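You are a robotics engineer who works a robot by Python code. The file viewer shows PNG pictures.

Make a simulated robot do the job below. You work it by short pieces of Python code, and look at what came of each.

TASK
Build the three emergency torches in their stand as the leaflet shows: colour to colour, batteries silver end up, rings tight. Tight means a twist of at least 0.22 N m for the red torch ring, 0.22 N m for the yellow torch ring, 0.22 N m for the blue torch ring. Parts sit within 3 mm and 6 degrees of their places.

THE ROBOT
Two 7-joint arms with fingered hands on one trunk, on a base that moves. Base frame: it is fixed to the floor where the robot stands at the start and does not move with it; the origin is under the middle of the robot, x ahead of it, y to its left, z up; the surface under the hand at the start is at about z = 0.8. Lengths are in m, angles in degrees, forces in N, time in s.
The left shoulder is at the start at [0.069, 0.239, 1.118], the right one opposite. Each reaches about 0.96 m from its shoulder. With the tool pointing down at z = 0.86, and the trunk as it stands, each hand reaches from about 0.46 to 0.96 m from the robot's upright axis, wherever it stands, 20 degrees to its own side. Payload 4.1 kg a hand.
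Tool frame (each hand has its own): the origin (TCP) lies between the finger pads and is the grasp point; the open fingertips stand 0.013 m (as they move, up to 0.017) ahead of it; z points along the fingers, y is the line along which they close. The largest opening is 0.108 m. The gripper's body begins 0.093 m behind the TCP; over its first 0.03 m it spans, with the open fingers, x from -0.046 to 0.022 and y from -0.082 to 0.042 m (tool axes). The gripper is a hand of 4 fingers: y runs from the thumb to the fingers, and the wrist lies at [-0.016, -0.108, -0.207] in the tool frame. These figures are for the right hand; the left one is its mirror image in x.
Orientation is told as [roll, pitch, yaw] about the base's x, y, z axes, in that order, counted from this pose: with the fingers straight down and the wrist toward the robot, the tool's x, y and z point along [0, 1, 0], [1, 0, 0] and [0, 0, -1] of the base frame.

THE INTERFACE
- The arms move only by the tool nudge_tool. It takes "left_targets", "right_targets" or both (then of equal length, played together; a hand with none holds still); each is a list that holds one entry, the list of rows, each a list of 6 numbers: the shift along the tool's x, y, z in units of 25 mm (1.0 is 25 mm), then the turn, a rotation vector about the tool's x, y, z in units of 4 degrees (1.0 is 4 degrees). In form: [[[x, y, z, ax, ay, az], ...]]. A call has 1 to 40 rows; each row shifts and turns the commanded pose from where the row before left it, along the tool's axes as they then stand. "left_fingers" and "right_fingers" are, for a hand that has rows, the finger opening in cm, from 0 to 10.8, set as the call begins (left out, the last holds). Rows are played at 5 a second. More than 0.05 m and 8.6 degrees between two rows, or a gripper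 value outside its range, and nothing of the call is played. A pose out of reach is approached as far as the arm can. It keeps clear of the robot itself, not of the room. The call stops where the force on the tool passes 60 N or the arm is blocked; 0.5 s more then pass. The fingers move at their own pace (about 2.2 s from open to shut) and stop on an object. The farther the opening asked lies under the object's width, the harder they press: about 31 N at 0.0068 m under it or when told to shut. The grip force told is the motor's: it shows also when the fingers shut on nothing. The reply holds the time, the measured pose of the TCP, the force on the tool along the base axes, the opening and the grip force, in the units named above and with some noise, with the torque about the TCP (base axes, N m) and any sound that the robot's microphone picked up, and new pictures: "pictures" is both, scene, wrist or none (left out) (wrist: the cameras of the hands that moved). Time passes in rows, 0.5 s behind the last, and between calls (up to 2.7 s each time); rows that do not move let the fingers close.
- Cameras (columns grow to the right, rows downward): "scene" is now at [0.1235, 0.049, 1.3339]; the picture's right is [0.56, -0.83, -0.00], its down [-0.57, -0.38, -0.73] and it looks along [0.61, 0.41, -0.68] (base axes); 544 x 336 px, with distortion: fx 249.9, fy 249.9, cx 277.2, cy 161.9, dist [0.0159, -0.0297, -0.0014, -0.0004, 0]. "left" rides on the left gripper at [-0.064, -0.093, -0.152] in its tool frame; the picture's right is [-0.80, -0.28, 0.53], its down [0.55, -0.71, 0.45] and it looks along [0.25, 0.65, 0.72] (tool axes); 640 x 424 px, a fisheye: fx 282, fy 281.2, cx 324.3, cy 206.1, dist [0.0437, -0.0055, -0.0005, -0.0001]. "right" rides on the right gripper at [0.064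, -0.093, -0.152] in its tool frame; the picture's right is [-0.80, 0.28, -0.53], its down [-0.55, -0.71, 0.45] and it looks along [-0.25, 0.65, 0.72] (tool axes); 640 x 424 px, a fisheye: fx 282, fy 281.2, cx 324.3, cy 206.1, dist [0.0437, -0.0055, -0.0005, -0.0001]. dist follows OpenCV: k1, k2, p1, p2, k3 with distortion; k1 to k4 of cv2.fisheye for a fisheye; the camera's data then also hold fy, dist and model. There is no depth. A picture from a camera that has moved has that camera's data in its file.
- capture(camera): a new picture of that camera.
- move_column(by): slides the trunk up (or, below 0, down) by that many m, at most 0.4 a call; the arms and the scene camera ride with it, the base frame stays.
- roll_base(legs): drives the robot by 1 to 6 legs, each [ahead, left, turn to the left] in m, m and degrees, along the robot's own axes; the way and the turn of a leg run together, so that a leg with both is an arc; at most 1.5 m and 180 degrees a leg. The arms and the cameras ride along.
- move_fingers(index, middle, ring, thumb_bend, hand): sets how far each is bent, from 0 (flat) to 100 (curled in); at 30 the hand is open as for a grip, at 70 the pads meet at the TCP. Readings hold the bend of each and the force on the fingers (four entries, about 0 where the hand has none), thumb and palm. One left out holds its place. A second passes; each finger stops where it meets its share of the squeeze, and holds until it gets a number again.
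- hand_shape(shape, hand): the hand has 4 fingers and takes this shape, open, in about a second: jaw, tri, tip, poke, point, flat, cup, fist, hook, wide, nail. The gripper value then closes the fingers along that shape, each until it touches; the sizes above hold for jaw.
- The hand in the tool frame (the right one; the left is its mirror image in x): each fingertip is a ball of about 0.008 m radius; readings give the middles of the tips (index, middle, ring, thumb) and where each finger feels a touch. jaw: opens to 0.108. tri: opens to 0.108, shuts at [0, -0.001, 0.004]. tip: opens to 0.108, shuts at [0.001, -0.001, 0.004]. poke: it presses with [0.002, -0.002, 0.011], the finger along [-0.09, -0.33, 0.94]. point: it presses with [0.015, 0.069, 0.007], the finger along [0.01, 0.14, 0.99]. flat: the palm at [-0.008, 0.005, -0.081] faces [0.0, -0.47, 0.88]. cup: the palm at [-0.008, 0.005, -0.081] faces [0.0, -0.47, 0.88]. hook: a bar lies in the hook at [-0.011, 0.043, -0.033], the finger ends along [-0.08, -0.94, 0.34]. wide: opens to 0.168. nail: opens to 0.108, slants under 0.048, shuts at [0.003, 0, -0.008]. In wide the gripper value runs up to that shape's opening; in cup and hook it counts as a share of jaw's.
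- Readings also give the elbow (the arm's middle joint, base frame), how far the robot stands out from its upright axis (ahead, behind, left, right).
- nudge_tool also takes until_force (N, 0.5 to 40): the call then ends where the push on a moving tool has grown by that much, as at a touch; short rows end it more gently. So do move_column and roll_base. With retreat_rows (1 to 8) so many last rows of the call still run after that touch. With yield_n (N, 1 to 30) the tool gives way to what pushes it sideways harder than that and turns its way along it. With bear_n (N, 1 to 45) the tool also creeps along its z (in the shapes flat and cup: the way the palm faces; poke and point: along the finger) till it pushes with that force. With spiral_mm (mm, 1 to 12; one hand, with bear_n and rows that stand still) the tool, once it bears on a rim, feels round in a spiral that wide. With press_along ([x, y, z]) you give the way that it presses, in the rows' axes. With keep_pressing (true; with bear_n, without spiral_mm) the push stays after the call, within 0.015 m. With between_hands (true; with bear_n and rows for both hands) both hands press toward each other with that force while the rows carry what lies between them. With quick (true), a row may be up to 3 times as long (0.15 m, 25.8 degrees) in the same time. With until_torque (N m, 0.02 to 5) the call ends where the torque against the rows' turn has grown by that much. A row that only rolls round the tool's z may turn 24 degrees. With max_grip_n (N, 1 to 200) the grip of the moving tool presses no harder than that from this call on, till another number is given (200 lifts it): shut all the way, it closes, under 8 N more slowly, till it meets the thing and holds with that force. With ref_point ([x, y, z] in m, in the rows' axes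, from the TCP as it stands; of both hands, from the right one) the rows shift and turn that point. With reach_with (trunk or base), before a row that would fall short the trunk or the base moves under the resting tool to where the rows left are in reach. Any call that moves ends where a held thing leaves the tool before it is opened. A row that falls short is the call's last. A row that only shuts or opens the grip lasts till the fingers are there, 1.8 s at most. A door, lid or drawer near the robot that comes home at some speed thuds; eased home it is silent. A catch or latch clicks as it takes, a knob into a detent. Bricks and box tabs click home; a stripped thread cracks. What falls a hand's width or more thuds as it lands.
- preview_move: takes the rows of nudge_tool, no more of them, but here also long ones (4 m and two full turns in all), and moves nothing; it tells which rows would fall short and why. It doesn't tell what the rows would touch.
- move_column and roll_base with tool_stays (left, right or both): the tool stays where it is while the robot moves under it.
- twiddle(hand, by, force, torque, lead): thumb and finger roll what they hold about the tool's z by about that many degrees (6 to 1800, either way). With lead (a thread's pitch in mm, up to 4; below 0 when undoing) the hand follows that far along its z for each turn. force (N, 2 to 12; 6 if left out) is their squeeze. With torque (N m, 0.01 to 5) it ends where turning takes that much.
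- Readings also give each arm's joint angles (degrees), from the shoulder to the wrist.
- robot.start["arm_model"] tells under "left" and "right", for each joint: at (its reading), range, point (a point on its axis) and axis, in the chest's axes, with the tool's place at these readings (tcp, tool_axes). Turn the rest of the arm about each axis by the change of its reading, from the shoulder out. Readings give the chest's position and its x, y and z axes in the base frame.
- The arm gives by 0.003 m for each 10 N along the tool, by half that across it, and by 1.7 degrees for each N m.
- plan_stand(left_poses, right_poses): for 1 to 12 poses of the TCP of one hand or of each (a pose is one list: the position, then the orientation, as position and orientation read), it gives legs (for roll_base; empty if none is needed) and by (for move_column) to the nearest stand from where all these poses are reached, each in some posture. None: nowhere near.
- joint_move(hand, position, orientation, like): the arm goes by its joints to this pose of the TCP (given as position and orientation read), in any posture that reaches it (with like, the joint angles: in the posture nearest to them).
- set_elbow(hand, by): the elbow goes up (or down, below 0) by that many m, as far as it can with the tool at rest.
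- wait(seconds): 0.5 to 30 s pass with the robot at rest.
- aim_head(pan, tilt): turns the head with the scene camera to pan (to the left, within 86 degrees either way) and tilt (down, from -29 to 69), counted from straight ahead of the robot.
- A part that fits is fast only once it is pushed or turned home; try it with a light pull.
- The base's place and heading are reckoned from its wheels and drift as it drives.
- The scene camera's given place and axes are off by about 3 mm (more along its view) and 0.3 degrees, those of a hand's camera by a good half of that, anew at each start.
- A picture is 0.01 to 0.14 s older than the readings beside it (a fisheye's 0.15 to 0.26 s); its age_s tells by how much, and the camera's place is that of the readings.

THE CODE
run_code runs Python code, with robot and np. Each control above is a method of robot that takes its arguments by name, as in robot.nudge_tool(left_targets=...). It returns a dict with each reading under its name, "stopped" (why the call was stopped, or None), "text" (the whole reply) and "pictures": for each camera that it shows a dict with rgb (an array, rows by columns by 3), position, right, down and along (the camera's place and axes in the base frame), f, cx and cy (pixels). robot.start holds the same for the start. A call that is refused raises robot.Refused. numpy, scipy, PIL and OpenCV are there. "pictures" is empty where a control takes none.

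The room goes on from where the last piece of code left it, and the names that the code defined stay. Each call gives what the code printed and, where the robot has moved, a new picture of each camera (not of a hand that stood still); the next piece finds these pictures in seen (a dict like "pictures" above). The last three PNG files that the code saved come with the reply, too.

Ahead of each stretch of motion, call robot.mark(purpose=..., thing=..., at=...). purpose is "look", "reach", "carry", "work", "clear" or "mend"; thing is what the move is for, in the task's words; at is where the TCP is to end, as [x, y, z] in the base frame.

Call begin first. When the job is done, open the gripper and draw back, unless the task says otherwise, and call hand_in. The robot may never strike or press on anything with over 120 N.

Request:
begin()

```text
The code runs in /workdir/runs/start0.
time: 0.0
left_position: [0.4483, 0.5039, 1.1274]
left_orientation: [-0.1, 0.1, 0.0]
left_force: [-0.6, -0.6, -0.3]
left_wrist_torque: [-0.01, 0.02, -0.01]
left_grip_width: 0.1075
left_gripper_force: 0.2
left_shape: jaw
left_bend: [30.0, 30.0, 30.0, 30.0]
left_finger forces: [0.0, 0.0, 0.1, 0.0, 0.0, 0.1]
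left_fingertips: [[-0.0093, 0.0611, 0.0039], [0.0096, 0.0617, 0.0032], [0.0276, 0.062, 0.0005], [0.007, -0.0609, 0.0015]]
left_joint angles: [-1.8, 87.5, 42.4, 126.2, 90.7, -93.9, 34.2]
left_elbow: [0.0876, 0.6254, 1.123]
right_position: [0.6725, 0.05, 1.0958]
right_orientation: [0.0, 0.2, 0.0]
right_force: [1.1, -0.7, 0.0]
right_wrist_torque: [0.0, 0.02, -0.03]
right_grip_width: 0.1078
right_gripper_force: 0.1
right_shape: jaw
right_bend: [30.0, 30.0, 30.0, 30.0]
right_finger forces: [0.0, 0.0, 0.0, 0.1, 0.0, 0.0]
right_fingertips: [[0.0084, 0.0605, 0.0044], [-0.0102, 0.062, 0.0041], [-0.0283, 0.0619, -0.0001], [-0.0068, -0.0606, 0.0014]]
right_joint angles: [96.9, 32.8, -65.9, 99.0, 65.1, -94.2, 83.8]
right_elbow: [0.4647, -0.2872, 1.2195]
trunk travel left (down, up): [-0.625, 0.315]
robot x, y, heading: [-0.0042, 0.0006, -0.1]
stands out: [0.755, 0.289, 0.697, 0.343]
chest position: [0.0042, 0.0027, 1.1186]
chest axes: [[1.0, 0.0, -0.0035], [0.0, 1.0, -0.0021], [0.0035, 0.0021, 1.0]]
head pan, tilt: [33.8, 42.9]
at 0 s; pictures: scene, right, left
```

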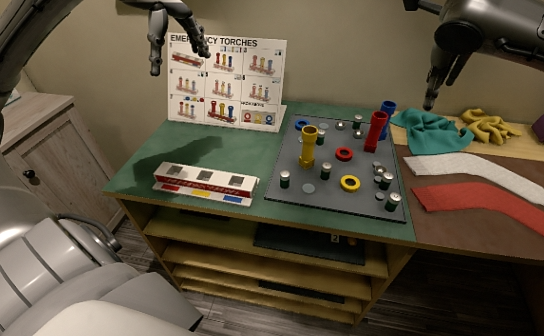

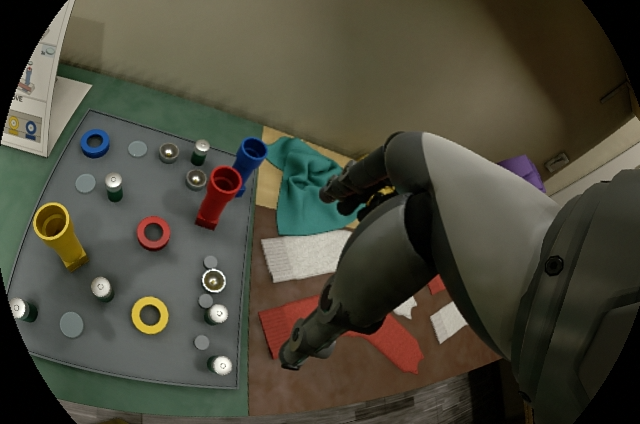

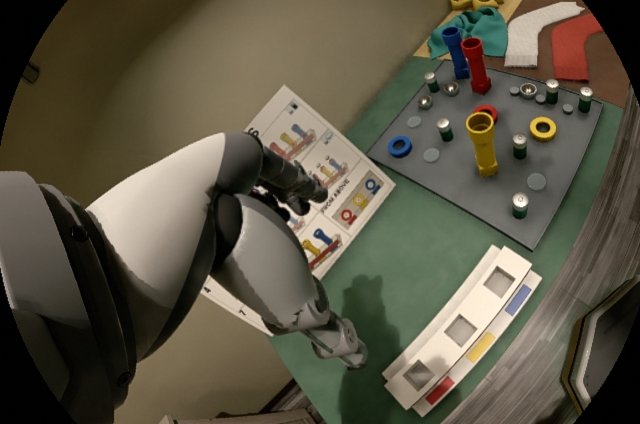

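```python
from PIL import Image
import cv2, os, json
print(os.getcwd(), os.listdir('.'))
print(robot.start.keys())
for k,v in robot.start['pictures'].items():
    print(k,{a:(b if a!='rgb' else b.shape) for a,b in v.items()})
print(robot.start['arm_model'])
def crop(pic,x0,y0,x1,y1,s,name):
    im=Image.fromarray(pic['rgb'] if isinstance(pic,dict) else pic).crop((x0,y0,x1,y1))
    im=im.resize((int((x1-x0)*s),int((y1-y0)*s)),Image.BICUBIC)
    im.save(name)
P0=robot.start['pictures']
crop(P0['scene'],155,25,295,140,8,'a.png')
crop(P0['scene'],140,90,420,230,5,'b.png')
crop(P0['right'],0,90,280,400,4,'c.png')
```

```text
/workdir/runs/start0 ['now.json', '.link', '.new', '.mark', '.shown', 'printed.txt', 'pics']
dict_keys(['stopped', 'text', 'time', 'left_position', 'left_orientation', 'left_force', 'left_wrist_torque', 'left_grip_width', 'left_gripper_force', 'left_shape', 'left_bend', 'left_finger forces', 'left_fingertips', 'left_joint angles', 'left_elbow', 'right_position', 'right_orientation', 'right_force', 'right_wrist_torque', 'right_grip_width', 'right_gripper_force', 'right_shape', 'right_bend', 'right_finger forces', 'right_fingertips', 'right_joint angles', 'right_elbow', 'trunk travel left (down, up)', 'robot x, y, heading', 'stands out', 'chest position', 'chest axes', 'head pan, tilt', 'pictures', 'arm_model'])
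scene {'position': array([0.1235, 0.049 , 1.3339]), 'right': array([ 5.563e-01, -8.310e-01, -2.000e-04]), 'down': array([-0.5685, -0.3804, -0.7295]), 'along': array([ 0.6061,  0.4059, -0.684 ]), 'f': 249.9, 'cx': 277.2, 'cy': 161.9, 'fy': 249.9, 'dist': array([ 0.0159, -0.0297, -0.0014, -0.0004,  0.    ]), 'model': 'radial', 'age_s': 0.023, 'rgb': (336, 544, 3)}
right {'position': array([0.5803, 0.1161, 1.2483]), 'right': array([ 0.2832, -0.7966,  0.5341]), 'down': array([-0.7059, -0.5501, -0.4461]), 'along': array([ 0.6492, -0.2508, -0.7182]), 'f': 282.0, 'cx': 324.3, 'cy': 206.1, 'fy': 281.2, 'dist': array([ 0.0437, -0.0055, -0.0005, -0.0001]), 'model': 'fisheye', 'age_s': 0.242, 'rgb': (424, 640, 3)}
left {'position': array([0.3561, 0.4394, 1.2792]), 'right': array([-0.284 , -0.7983, -0.5311]), 'down': array([-0.7054,  0.5491, -0.4481]), 'along': array([ 0.6493,  0.2474, -0.7191]), 'f': 282.0, 'cx': 324.3, 'cy': 206.1, 'fy': 281.2, 'dist': array([ 0.0437, -0.0055, -0.0005, -0.0001]), 'model': 'fisheye', 'age_s': 0.205, 'rgb': (424, 640, 3)}
{'left': {'at': [-1.76, 87.46, 42.36, 126.24, 90.7, -93.86, 34.17], 'range': [[-66.0, 170.0], [-23.0, 147.0], [-147.0, 147.0], [2.0, 144.0], [-164.0, 164.0], [-115.0, 115.0], [-172.0, 172.0]], 'point': [[0.0661, 0.1633, 0.0009], [0.0655, 0.2369, 0.001], [0.0643, 0.3516, -0.0038], [0.0854, 0.6205, 0.0056], [0.1642, 0.5872, 0.075], [0.3315, 0.5149, 0.2214], [0.3649, 0.515, 0.1776]], 'axis': [[0.001, -0.9547, -0.2975], [0.9996, 0.0091, -0.0259], [0.0102, -0.9991, 0.0421], [0.6547, -0.0251, -0.7554], [-0.6157, 0.5621, -0.5523], [-0.4464, -0.8263, -0.3434], [-0.6065, -0.0027, 0.7951]], 'slides': [False, False, False, False, False, False, False], 'tcp': [0.441, 0.4994, 0.015], 'tool_axes': [[-0.0001, 1.0, 0.0034], [1.0, 0.0001, 0.0059],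 [0.0059, 0.0034, -1.0]]}, 'right': {'at': [96.87, 32.75, -65.93, 99.02, 65.08, -94.16, 83.85], 'range': [[-66.0, 170.0], [-23.0, 147.0], [-147.0, 147.0], [2.0, 144.0], [-164.0, 164.0], [-115.0, 115.0], [-172.0, 172.0]], 'point': [[0.0661, -0.168, 0.0002], [0.0876, -0.2345, 0.0234], [0.1974, -0.26, 0.0454], [0.4597, -0.2892, 0.1019], [0.4948, -0.1866, 0.122], [0.5557, 0.0288, 0.1894], [0.589, 0.0289, 0.1457]], 'axis': [[-0.001, -0.956, 0.2935], [0.1229, -0.2914, -0.9487], [0.9558, -0.2227, 0.1922], [-0.2212, -0.1134, 0.9686], [0.0416, 0.9912, 0.1256], [0.7905, -0.1095, 0.6026], [0.6065, 0.0021, -0.7951]], 'slides': [False, False, False, False, False, False, False], 'tcp': [0.6651, 0.0455, -0.0168], 'tool_axes': [[0.0006, 1.0, 0.0031], [1.0, -0.0006, 0.0058], [0.0058, 0.0031, -1.0]]}}
at 0 s; pictures: a.png, b.png, c.png
```

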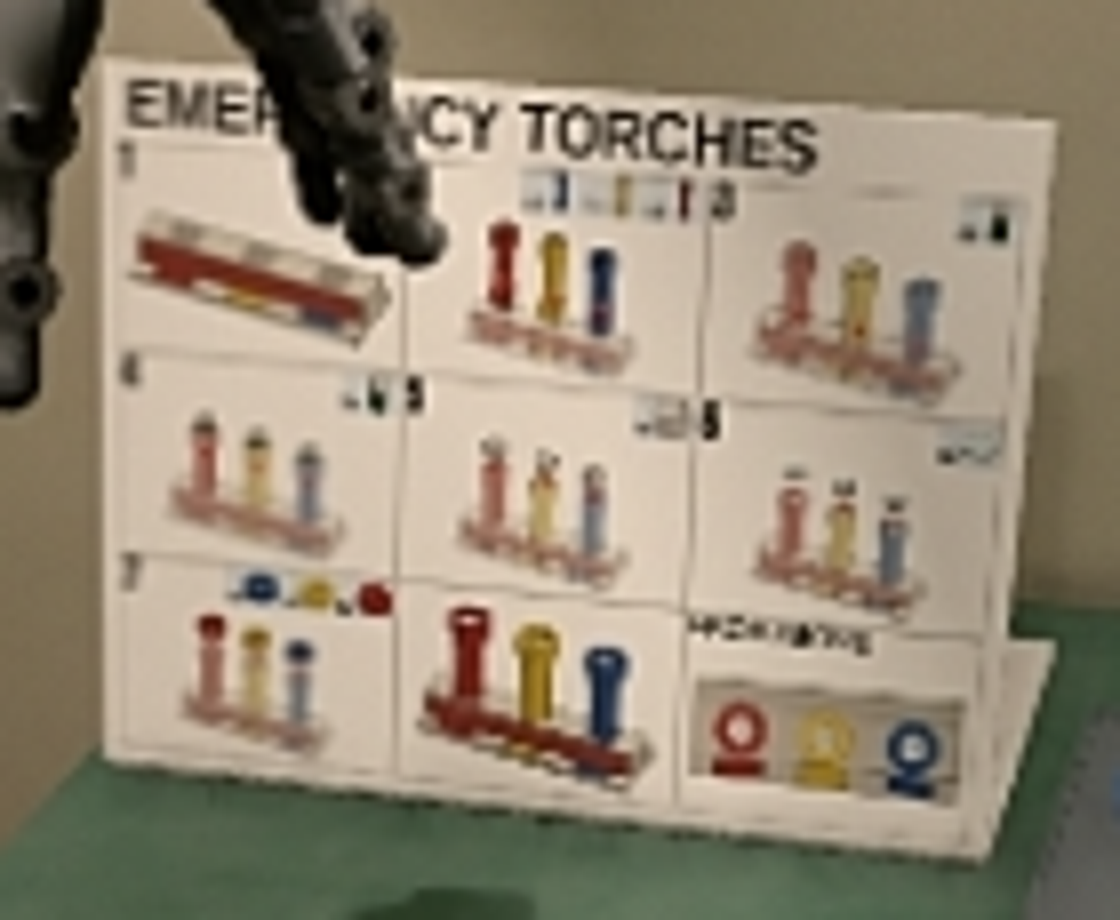

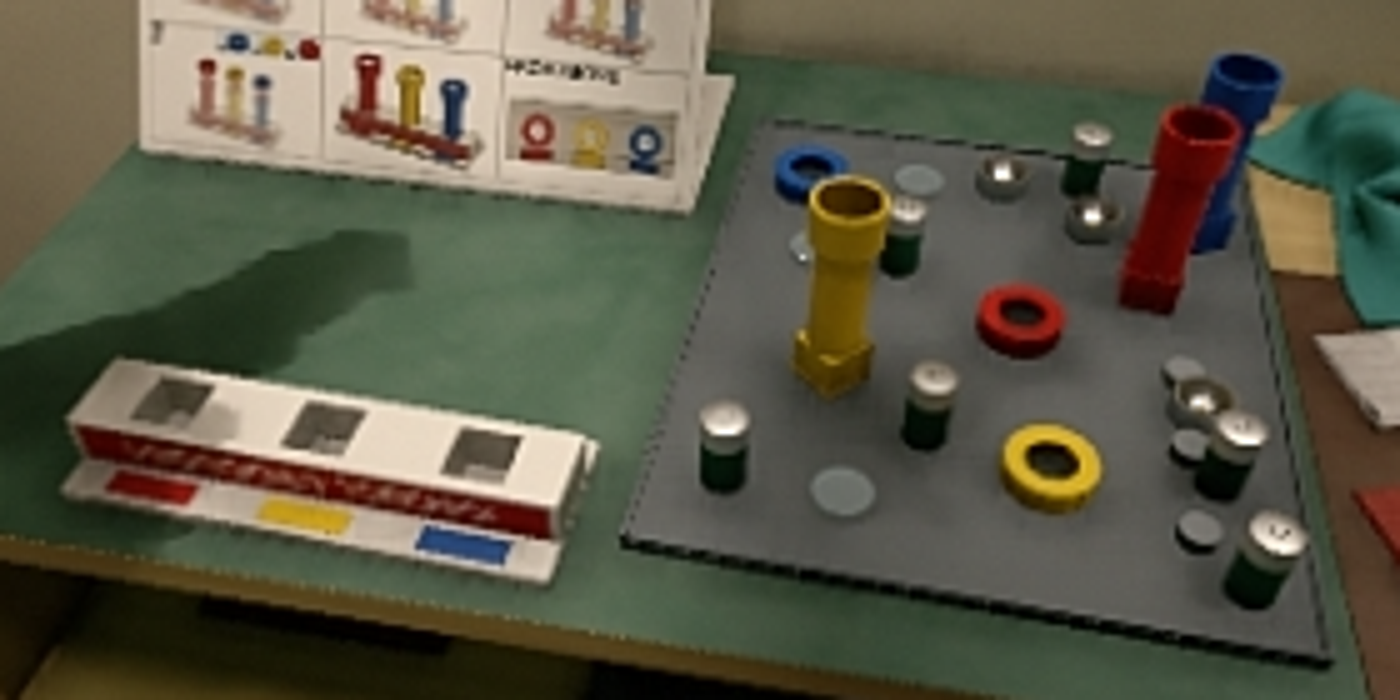

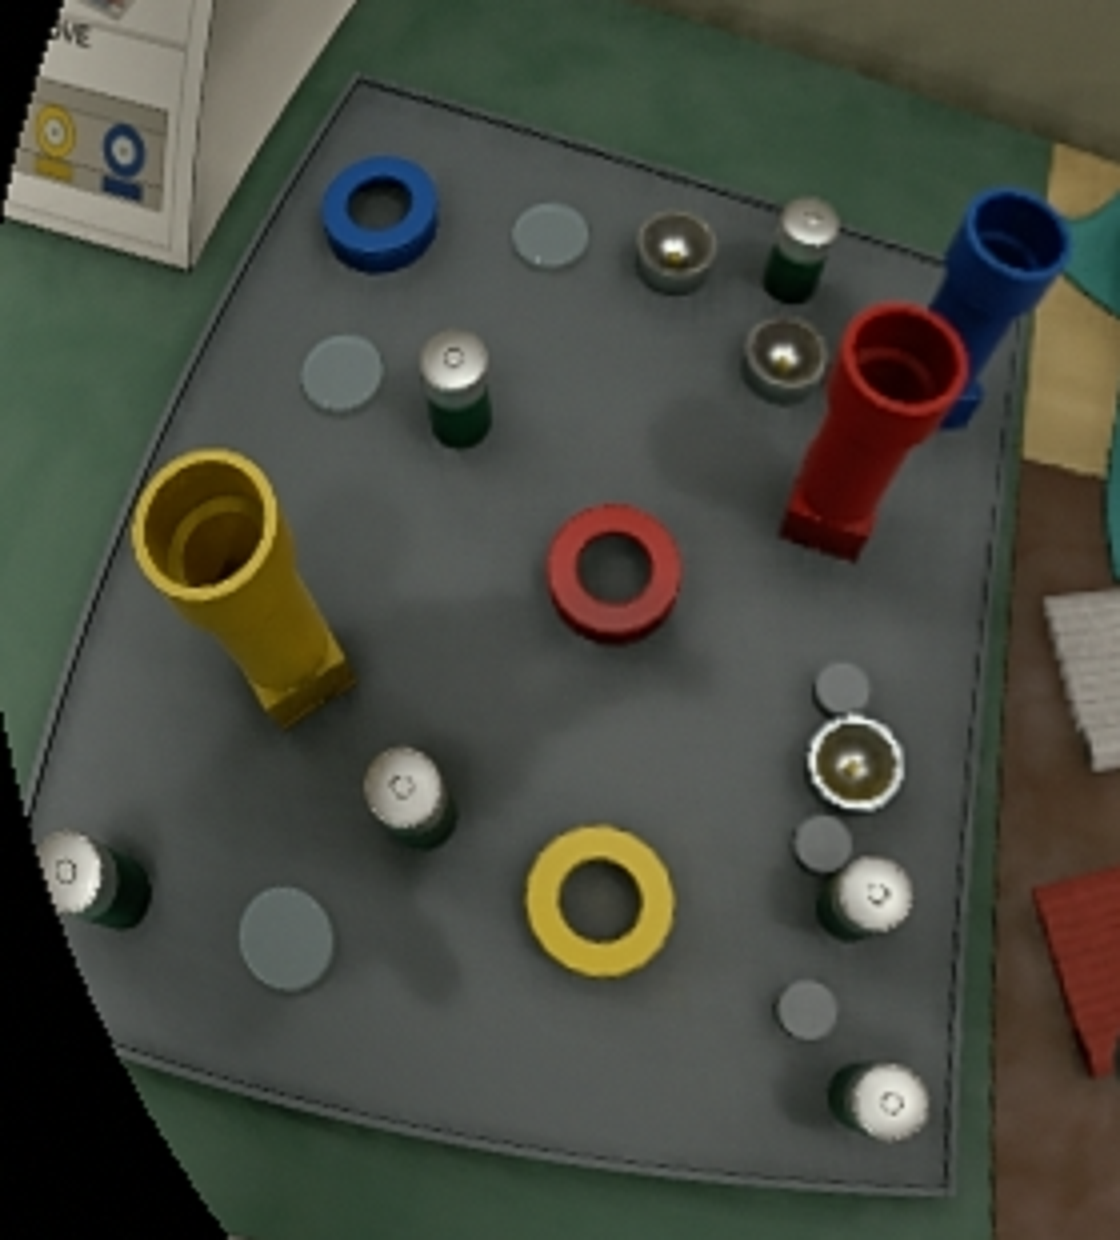

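```python
def avg(cam,n=6):
    ims=[];p=None
    for i in range(n):
        r=robot.capture(camera=cam); p=r['pictures'][cam]; ims.append(p['rgb'].astype(np.float32))
    q=dict(p); q['rgb']=np.clip(np.mean(ims,0),0,255).astype(np.uint8); return q
S0=avg('scene',8); L0=avg('left',6); R0=avg('right',6)
print(S0['position'],L0['position'],R0['position'])
crop(L0,190,70,410,340,4.5,'a.png')
crop(L0,360,10,620,260,4.5,'b.png')
crop(L0,370,230,560,424,5.5,'c.png')
```

```text
[0.1235 0.049  1.3339] [0.3561 0.4394 1.2792] [0.5803 0.1161 1.2483]
at 0 s; pictures: a.png, b.png, c.png
```

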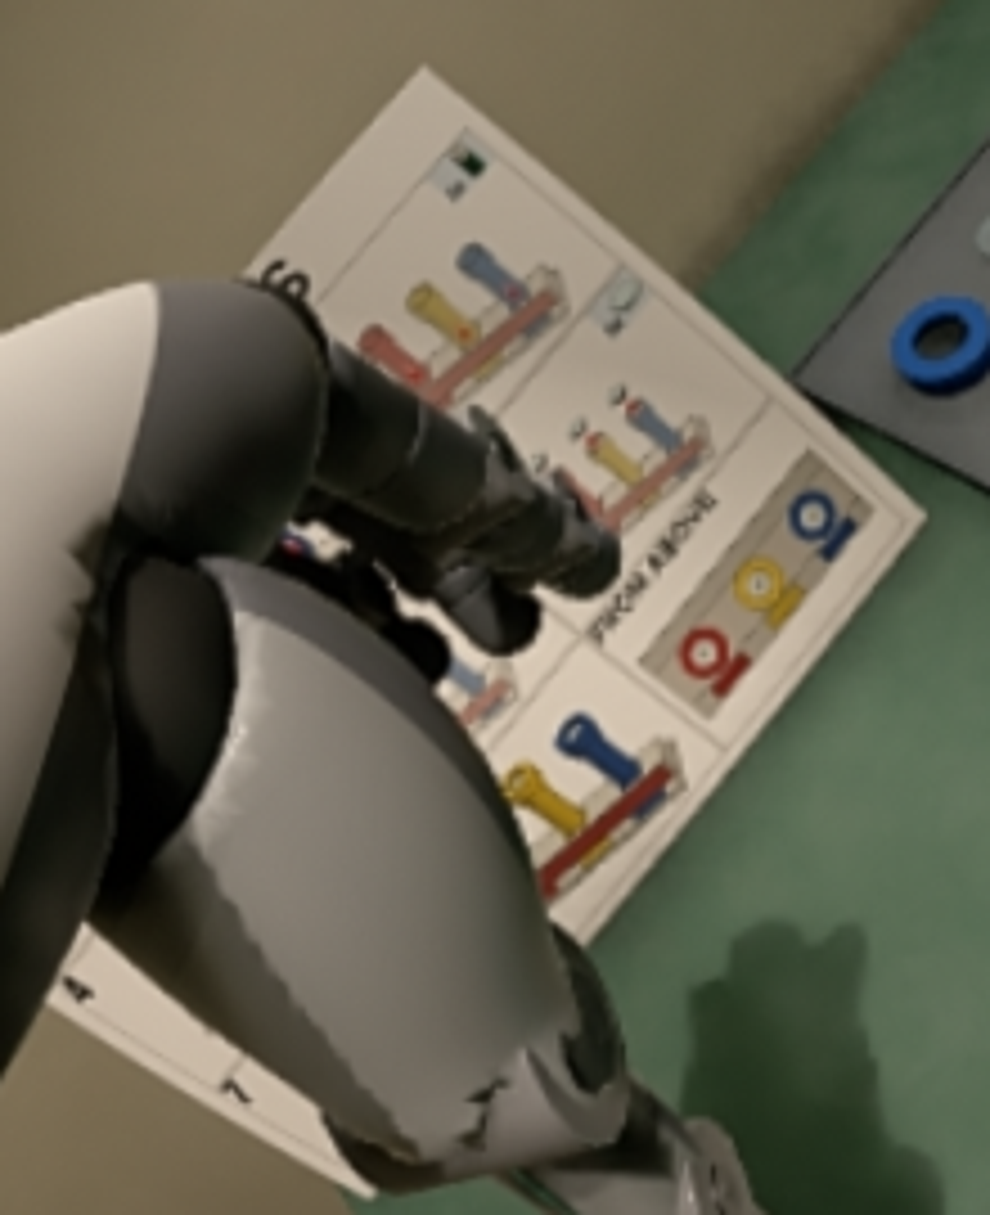

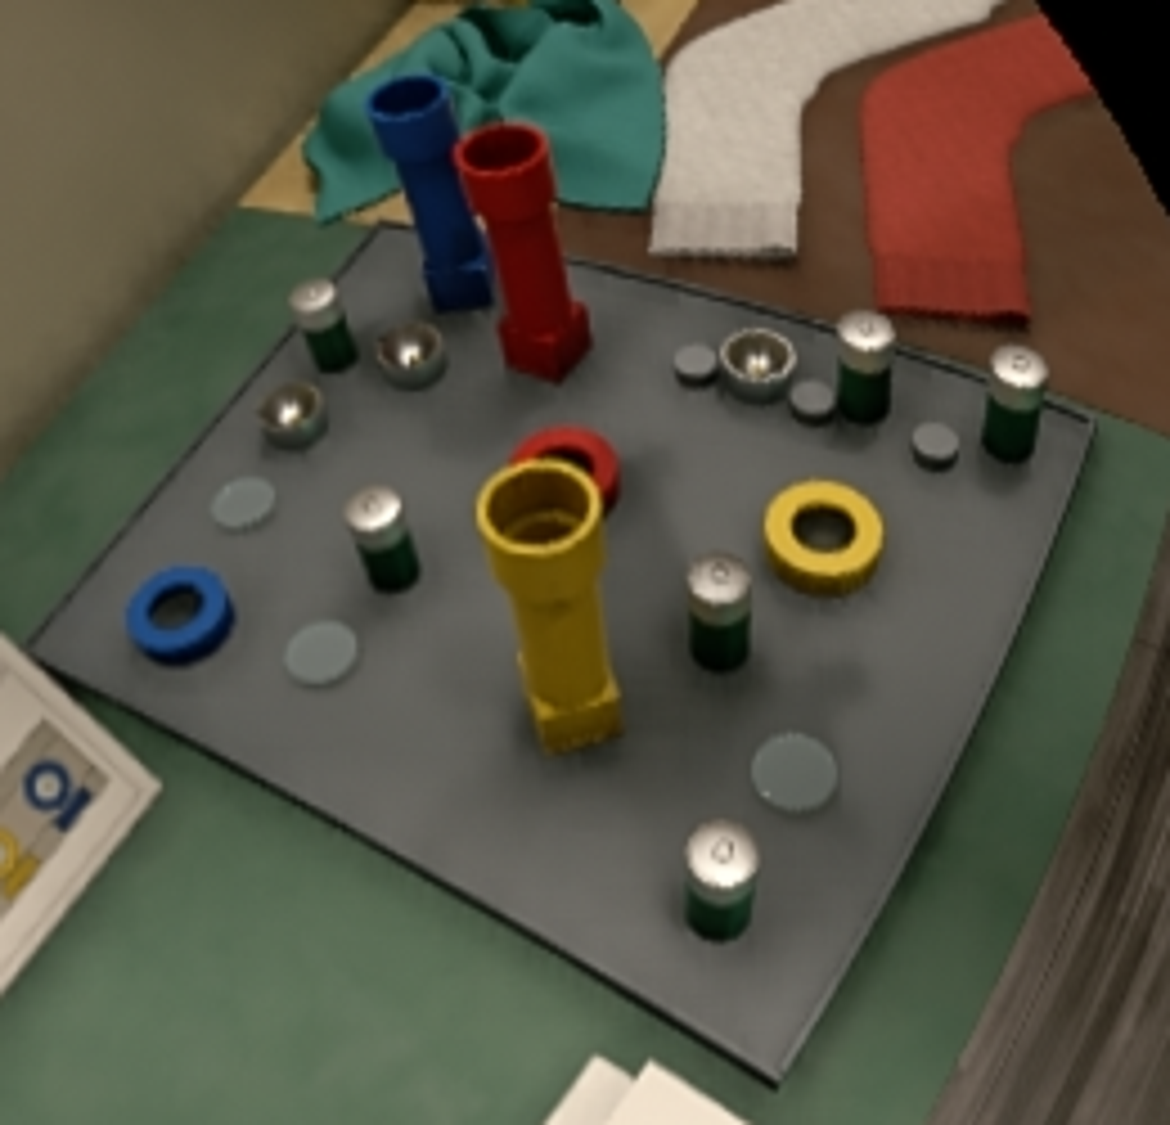

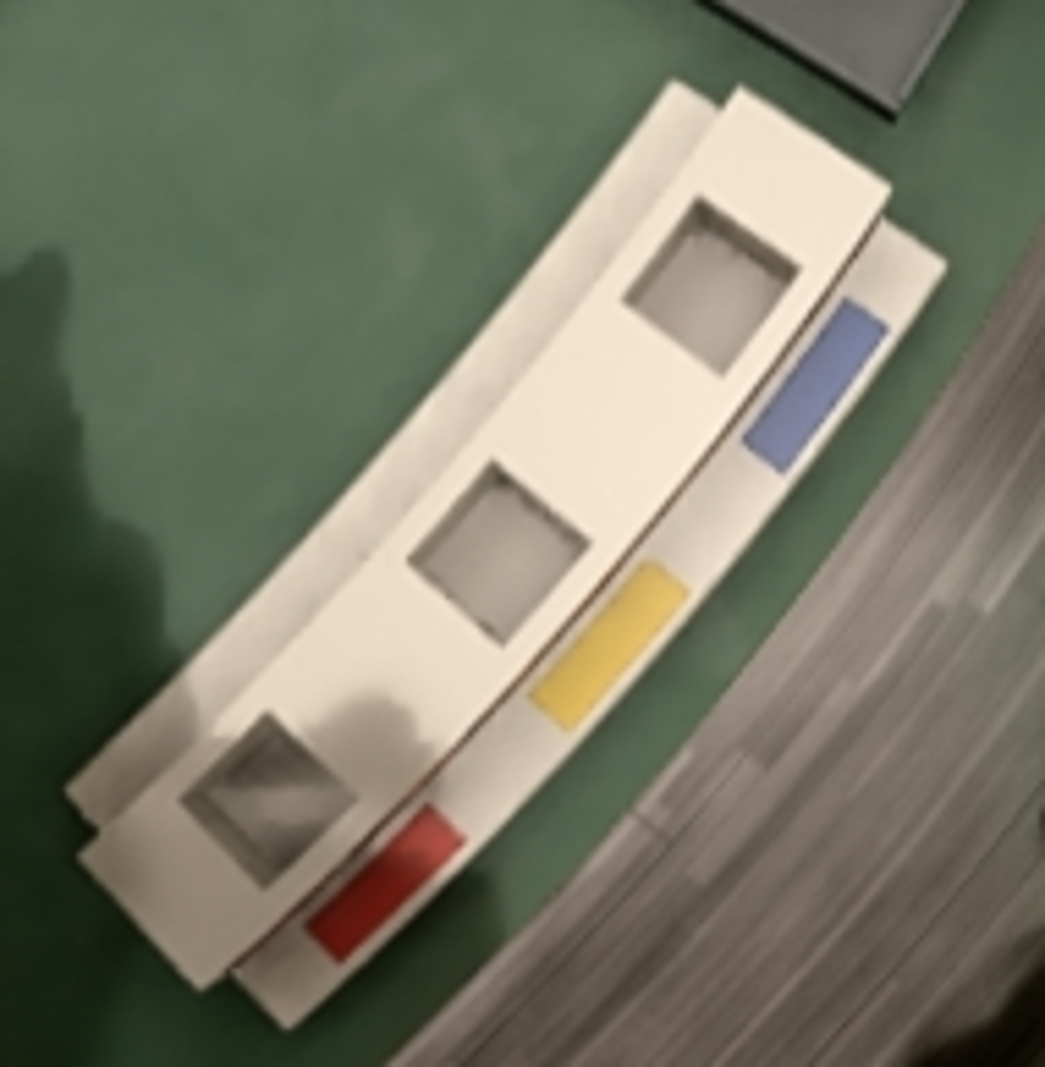

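```python
import time
from scipy.spatial.transform import Rotation as Rot
from scipy.optimize import least_squares
def camR(p):
    M=np.array([p['right'],p['down'],p['along']],float)
    u,s,vt=np.linalg.svd(M); return u@vt
def proj(p,X):
    X=np.atleast_2d(np.array(X,float)); c=(X-p['position'])@camR(p).T
    d=p['dist']
    if p['model']=='fisheye':
        r=np.hypot(c[:,0],c[:,1]); th=np.arctan2(r,c[:,2]); t2=th*th
        td=th*(1+d[0]*t2+d[1]*t2**2+d[2]*t2**3+d[3]*t2**4)
        s=td/np.maximum(r,1e-12); x=c[:,0]*s; y=c[:,1]*s
    else:
        a=c[:,0]/c[:,2]; b=c[:,1]/c[:,2]; r2=a*a+b*b
        k=1+d[0]*r2+d[1]*r2**2+d[4]*r2**3
        x=a*k+2*d[2]*a*b+d[3]*(r2+2*a*a); y=b*k+d[2]*(r2+2*b*b)+2*d[3]*a*b
    return np.stack([p['f']*x+p['cx'],p['fy']*y+p['cy']],1)
def ray(p,uv):
    uv=np.atleast_2d(np.array(uv,float)); d=p['dist']
    x=(uv[:,0]-p['cx'])/p['f']; y=(uv[:,1]-p['cy'])/p['fy']
    if p['model']=='fisheye':
        td=np.hypot(x,y); th=td.copy()
        for i in range(20):
            t2=th*th; th=td/(1+d[0]*t2+d[1]*t2**2+d[2]*t2**3+d[3]*t2**4)
        s=np.sin(th)/np.maximum(td,1e-12); c=np.stack([x*s,y*s,np.cos(th)],1)
    else:
        a=x.copy();b=y.copy()
        for i in range(20):
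            r2=a*a+b*b;k=1+d[0]*r2+d[1]*r2**2+d[4]*r2**3
            a=(x-2*d[2]*a*b-d[3]*(r2+2*a*a))/k; b=(y-d[2]*(r2+2*b*b)-2*d[3]*a*b)/k
        c=np.stack([a,b,np.ones_like(a)],1); c/=np.linalg.norm(c,axis=1)[:,None]
    return c@camR(p)
def onz(p,uv,z):
    r=ray(p,uv); t=(z-p['position'][2])/r[:,2]; return p['position']+r*t[:,None]
def tri(obs):
    A=np.zeros((3,3));b=np.zeros(3)
    for p,uv in obs:
        r=ray(p,uv)[0]; M=np.eye(3)-np.outer(r,r); A+=M; b+=M@p['position']
    X=np.linalg.solve(A,b)
    return X,[np.round(proj(p,X)[0]-np.array(uv),1).tolist() for p,uv in obs]
np.set_printoptions(precision=4,suppress=True,linewidth=160)
def U(x0,y0,s): return lambda u,v:(x0+u/s-0.5,y0+v/s-0.5)
us=U(140,90,5); ur=U(0,90,4); ul=U(360,10,4.5); ul2=U(370,230,5.5)
pts={
'ytop':[(S0,us(850,201)),(R0,ur(206,525)),(L0,ul(540,508))],
'rtop':[(S0,us(1200,126)),(R0,ur(904,360)),(L0,ul(502,150))],
'btop':[(S0,us(1246,74)),(R0,ur(1017,236)),(L0,ul(408,98))],
'bat1':[(S0,us(724,416)),(R0,ur(66,872)),(L0,ul(722,851))],
'bat2':[(S0,us(934,376)),(R0,ur(402,787)),(L0,ul(720,572))],
'bat3':[(S0,us(905,208)),(R0,ur(453,356)),(L0,ul(375,504))],
'bat4':[(S0,us(1092,133)),(R0,ur(811,217)),(L0,ul(316,292))],
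'bat5':[(S0,us(1241,427)),(R0,ur(879,893)),(L0,ul(867,325))],
'bat6':[(S0,us(1279,531)),(R0,ur(891,1103)),(L0,ul(1020,362))],
'lens1':[(S0,us(843,491)),(R0,ur(286,938)),(L0,ul(794,772))],
'lens2':[(R0,ur(342,373)),(L0,ul(321,652))],
'lens3':[(S0,us(919,180)),(R0,ur(550,235)),(L0,ul(243,503))],
'ringY':[(S0,us(1052,459)),(R0,ur(601,900)),(L0,ul(823,526))],
'ringR':[(S0,us(1021,312)),(R0,ur(614,568))],
'ringB':[(S0,us(811,168)),(R0,ur(380,204)),(L0,ul(177,606))],
'ref1':[(S0,us(1203,398)),(R0,ur(856,763)),(L0,ul(758,355))],
'ref2':[(S0,us(1094,214)),(R0,ur(786,351)),(L0,ul(410,346))],
'ref3':[(S0,us(1002,172)),(R0,ur(677,245)),(L0,ul(292,406))],
'd1':[(S0,us(1200,527)),(R0,ur(807,1010)),(L0,ul(935,441))],
'trayFL':[(S0,us(622,538)),(L0,ul(778,1078))],
'trayFR':[(S0,us(1332,658)),(R0,ur(950,1190)),(L0,ul(1095,421))],
'trayBL':[(S0,us(762,121)),(R0,ur(359,76)),(L0,ul(28,650))],
'sR':[(S0,us(171,401)),(L0,ul2(268,798))],
'sY':[(S0,us(323,426)),(L0,ul2(499,552))],
'sB':[(S0,us(482,453)),(L0,ul2(711,284))],
}
G={}
for k,o in pts.items():
    X,e=tri(o);G[k]=X;print(k,X,e)
```

```text
ytop [0.622  0.2786 0.9437] [[0.4, -0.3], [-0.3, 1.9], [-1.1, 0.2]]
rtop [0.7927 0.1474 0.9463] [[0.1, -0.5], [0.2, 1.3], [-0.4, 0.3]]
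btop [0.8665 0.1427 0.9461] [[0.0, -0.7], [0.4, 1.2], [-0.1, 0.5]]
bat1 [0.5173 0.2889 0.8643] [[0.4, -0.4], [0.1, 1.5], [-0.9, 0.6]]
bat2 [0.6068 0.2106 0.8653] [[0.5, -0.8], [0.3, 2.0], [-0.8, 1.0]]
bat3 [0.7356 0.292  0.8667] [[0.6, -0.8], [-0.3, 2.2], [-0.9, 0.7]]
bat4 [0.8782 0.2244 0.8698] [[0.4, -0.8], [-0.3, 2.0], [-0.7, 0.4]]
bat5 [0.6609 0.0612 0.8651] [[0.5, -0.9], [0.6, 2.1], [-0.9, 1.1]]
bat6 [0.6002 0.027  0.8645] [[-0.1, -0.7], [1.4, 2.1], [-0.9, 0.8]]
lens1 [0.5429 0.2281 0.8195] [[0.2, -0.5], [0.5, 1.7], [-0.9, 0.6]]
lens2 [0.7205 0.3442 0.8237] [[-0.1, 0.7], [-0.4, -0.2]]
lens3 [0.8275 0.3223 0.8223] [[0.3, -0.5], [-0.0, 1.0], [-0.3, 0.5]]
ringY [0.6157 0.1406 0.8323] [[0.2, -0.5], [0.6, 1.8], [-0.8, 0.6]]
ringR [0.7231 0.2041 0.8283] [[-0.2, -0.1], [0.3, 0.2]]
ringB [0.7834 0.3848 0.8337] [[0.6, -0.5], [-0.4, 1.1], [-0.5, 0.7]]
ref1 [0.7063 0.0867 0.8347] [[0.3, -0.7], [0.5, 1.8], [-0.7, 0.8]]
ref2 [0.8392 0.2011 0.8362] [[0.3, -0.9], [0.3, 1.7], [-0.4, 0.8]]
ref3 [0.8511 0.2706 0.8364] [[0.7, -0.8], [-0.4, 1.4], [-0.4, 0.9]]
d1 [0.619  0.0599 0.8256] [[-0.0, -0.5], [0.9, 1.7], [-0.8, 0.5]]
trayFL [0.4515 0.3091 0.8168] [[0.5, -0.3], [0.1, 1.1]]
trayFR [ 0.5815 -0.0175  0.8167] [[-0.4, -0.5], [1.6, 2.3], [-1.3, 0.5]]
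trayBL [0.8336 0.4567 0.8201] [[0.2, -0.4], [-0.2, 1.7], [-0.8, -0.1]]
sR [0.3706 0.5519 0.8504] [[0.9, -0.2], [-0.3, 1.6]]
sY [0.4021 0.469  0.8515] [[0.6, -0.2], [-0.0, 1.1]]
sB [0.4343 0.3865 0.8508] [[0.3, -0.2], [0.0, 0.7]]
at 0 s; pictures: none, as the robot has not moved
```

```python
AM=robot.start['arm_model']
CH=np.array(robot.start['chest position']); CA=np.array(robot.start['chest axes'])
R0T=np.array([[0,1,0],[1,0,0],[0,0,-1]],float).T  # columns: tool axes in base
def ori2R(o): return Rot.from_euler('xyz',o,degrees=True).as_matrix()@R0T
def R2ori(R): return Rot.from_matrix(R@R0T.T).as_euler('xyz',degrees=True)
def fk(h,q,full=False):
    m=AM[h]; R=np.eye(3); t=np.zeros(3); P=[];A=[]
    for i in range(7):
        p=np.array(m['point'][i]); a=np.array(m['axis'][i]); a=a/np.linalg.norm(a)
        P.append(R@p+t);A.append(R@a)
        Ri=Rot.from_rotvec(a*np.radians(q[i]-m['at'][i])).as_matrix()
        t=t+R@(p-Ri@p); R=R@Ri
    tcp=R@np.array(m['tcp'])+t; Rt=R@np.array(m['tool_axes']).T
    if full: return CA.T@tcp+CH,CA.T@Rt,np.array(P)@CA+CH,np.array(A)@CA
    return CA.T@tcp+CH,CA.T@Rt
def ik(h,pos,R,q0,it=60):
    q=np.array(q0,float); rg=np.array(AM[h]['range']); lo=rg[:,0]+3; hi=rg[:,1]-3
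    for k in range(it):
        p,Rt,P,A=fk(h,q,True)
        e=np.r_[pos-p,0.3*Rot.from_matrix(R@Rt.T).as_rotvec()]
        if np.linalg.norm(e)<2e-4 and k>0: break
        J=np.vstack([np.cross(A,p-P).T,0.3*A.T])
        w=np.ones(7)
        for _ in range(3):
            Jw=J*w
            dq=w*(Jw.T@np.linalg.solve(Jw@Jw.T+1e-4*np.eye(6),e))
            bad=((q<=lo+1e-6)&(dq<0))|((q>=hi-1e-6)&(dq>0))
            if not bad.any(): break
            w[bad]=0
        dq=np.degrees(dq); m=np.abs(dq).max()
        if m>15:dq*=15/m
        q=np.clip(q+dq,lo,hi)
    return q,np.linalg.norm(e)
for h in ['left','right']:
    p,R=fk(h,AM[h]['at']);print(p,R2ori(R),robot.start[h+'_position'])
def yawrange(h,pos,q0,y0=0):
    q,e=ik(h,np.array(pos),ori2R([0,0,y0]),q0,150)
    if e>1e-3: return None
    out=[]
    for s in (-1,1):
        qq=q.copy();y=y0
        while abs(y-y0)<300:
            q2,e=ik(h,np.array(pos),ori2R([0,0,y+5*s]),qq,40)
            if e>1e-3:break
            qq=q2;y+=5*s
        out.append(y)
    return out,np.round(q)
for k,z in [('sR',.95),('sY',.95),('sB',.95),('sY',1.02),('ytop',.93),('rtop',.93),('btop',.93),('bat4',.86),('bat6',.86),('bat1',.86),('ref3',.83),('ringB',.83)]:
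    for y0 in [0,-40,-80,40]:
        r=yawrange('left',[G[k][0],G[k][1],z],AM['left']['at'],y0)
        if r: break
    print(k,z,y0,r)
```

```text
[0.4453 0.5021 1.131 ] [ 0.0745 -0.1375  0.0057] [0.4483, 0.5039, 1.1274]
[0.6692 0.0482 1.0994] [ 0.0573 -0.1318 -0.0344] [0.6725, 0.05, 1.0958]
sR 0.95 0 ([-205, 25], array([-18.,  57.,  47., 137.,  72., -94.,  17.]))
sY 0.95 -40 ([-220, -10], array([-10.,  63.,  39., 133.,  95., -91., -10.]))
sB 0.95 -40 ([-240, -30], array([ -3.,  71.,  23., 140.,  89., -80.,   4.]))
sY 1.02 -40 ([-215, -5], array([ -5.,  70.,  44., 130., 103., -95.,  -5.]))
ytop 0.93 0 ([-225, 130], array([ 46.,  65., -40., 126.,  49., -85.,  63.]))
rtop 0.93 -40 ([-95, 95], array([ 67.,  40., -45.,  80.,  69., -69.,   6.]))
btop 0.93 -40 ([-55, 60], array([ 76.,  29., -47.,  51.,  74., -65., -10.]))
bat4 0.86 0 ([-45, 60], array([ 67.,  32., -52.,  58.,  47., -63.,  38.]))
bat6 0.86 -80 ([-250, 75], array([ 57.,  40., -50., 109.,  78., -69.,  -9.]))
bat1 0.86 0 ([-75, 10], array([-63., 141.,  31., 134.,  22., -40., 118.]))
ref3 0.83 0 ([-50, 75], array([ 61.,  38., -50.,  66.,  45., -63.,  38.]))
ringB 0.83 0 ([-70, 110], array([ 49.,  52., -42.,  82.,  49., -63.,  35.]))
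at 0 s; pictures: none, as the robot has not moved
```

```python
from scipy.ndimage import map_coordinates, gaussian_filter
from PIL import ImageDraw
def circ(c,r,n=72,a0=0,a1=360,R=None):
    a=np.radians(np.linspace(a0,a1,n,endpoint=(a1-a0)<360))
    P=np.stack([r*np.cos(a),r*np.sin(a),0*a],1)
    if R is not None: P=P@R.T
    return P+np.array(c)
def seg(a,b,n=12,m=0.0):
    t=np.linspace(m,1-m,n)[:,None]; return np.array(a)*(1-t)+np.array(b)*t
def sq(c,w,yaw,w2=None):
    w2=w2 or w; R=Rot.from_euler('z',yaw,degrees=True).as_matrix()
    return np.array([[1,1,0],[-1,1,0],[-1,-1,0],[1,-1,0]])*np.array([w/2,w2/2,0])@R.T+np.array(c)
def poly(P,n=10): return np.vstack([seg(P[i],P[(i+1)%len(P)],n) for i in range(len(P))])
def view(pic,box,s,curves=(),gamma=1.0,marks=(),grid=False):
    x0,y0,x1,y1=[int(round(b)) for b in box]
    rgb=pic['rgb']
    if gamma!=1: rgb=(255*(rgb/255.)**gamma).astype(np.uint8)
    im=Image.fromarray(rgb).crop((x0,y0,x1,y1)).resize((int((x1-x0)*s),int((y1-y0)*s)),Image.BICUBIC)
    d=ImageDraw.Draw(im); cols=[(0,255,255),(255,0,255),(0,255,0),(255,128,0),(255,255,255)]
    for i,c in enumerate(curves):
        uv=(proj(pic,c)+0.5-[x0,y0])*s
        for u,v in uv: d.ellipse([u-1,v-1,u+1,v+1],fill=cols[i%5])
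    for u,v in marks:
        u=(u+0.5-x0)*s;v=(v+0.5-y0)*s; d.ellipse([u-1.5,v-1.5,u+1.5,v+1.5],fill=(255,0,0))
    if grid:
        for x in range((x0//10+1)*10,x1,10): d.line([((x+.5-x0)*s,0),((x+.5-x0)*s,8)],fill=(255,255,255)); d.text(((x+.5-x0)*s+2,8),str(x),fill=(255,255,255))
        for y in range((y0//10+1)*10,y1,10): d.line([(0,(y+.5-y0)*s),(8,(y+.5-y0)*s)],fill=(255,255,255)); d.text((10,(y+.5-y0)*s-4),str(y),fill=(255,255,255))
    return im
def around(pic,X,h,s,**k):
    u,v=proj(pic,X)[0]; return view(pic,(u-h,v-h,u+h,v+h),s,**k)
def tile(ims,name,nc=None):
    nc=nc or len(ims); w=max(i.width for i in ims);h=max(i.height for i in ims); nr=-(-len(ims)//nc)
    o=Image.new('RGB',(w*nc,h*nr))
    for i,m in enumerate(ims): o.paste(m,((i%nc)*w,(i//nc)*h))
    o.save(name)
ims=[]
for k in ['ytop','rtop','btop']:
    for p in (S0,R0,L0):
        ims.append(around(p,[G[k][0],G[k][1],0.83],18,12,gamma=0.6,grid=True))
tile(ims,'a.png',3)
ims=[]
for k in ['ytop','rtop','btop']:
    for p in (S0,R0,L0):
        ims.append(around(p,[G[k][0],G[k][1],0.935],24,9,gamma=0.6,grid=True))
tile(ims,'b.png',3)
```

```text
at 0 s; pictures: a.png, b.png
```

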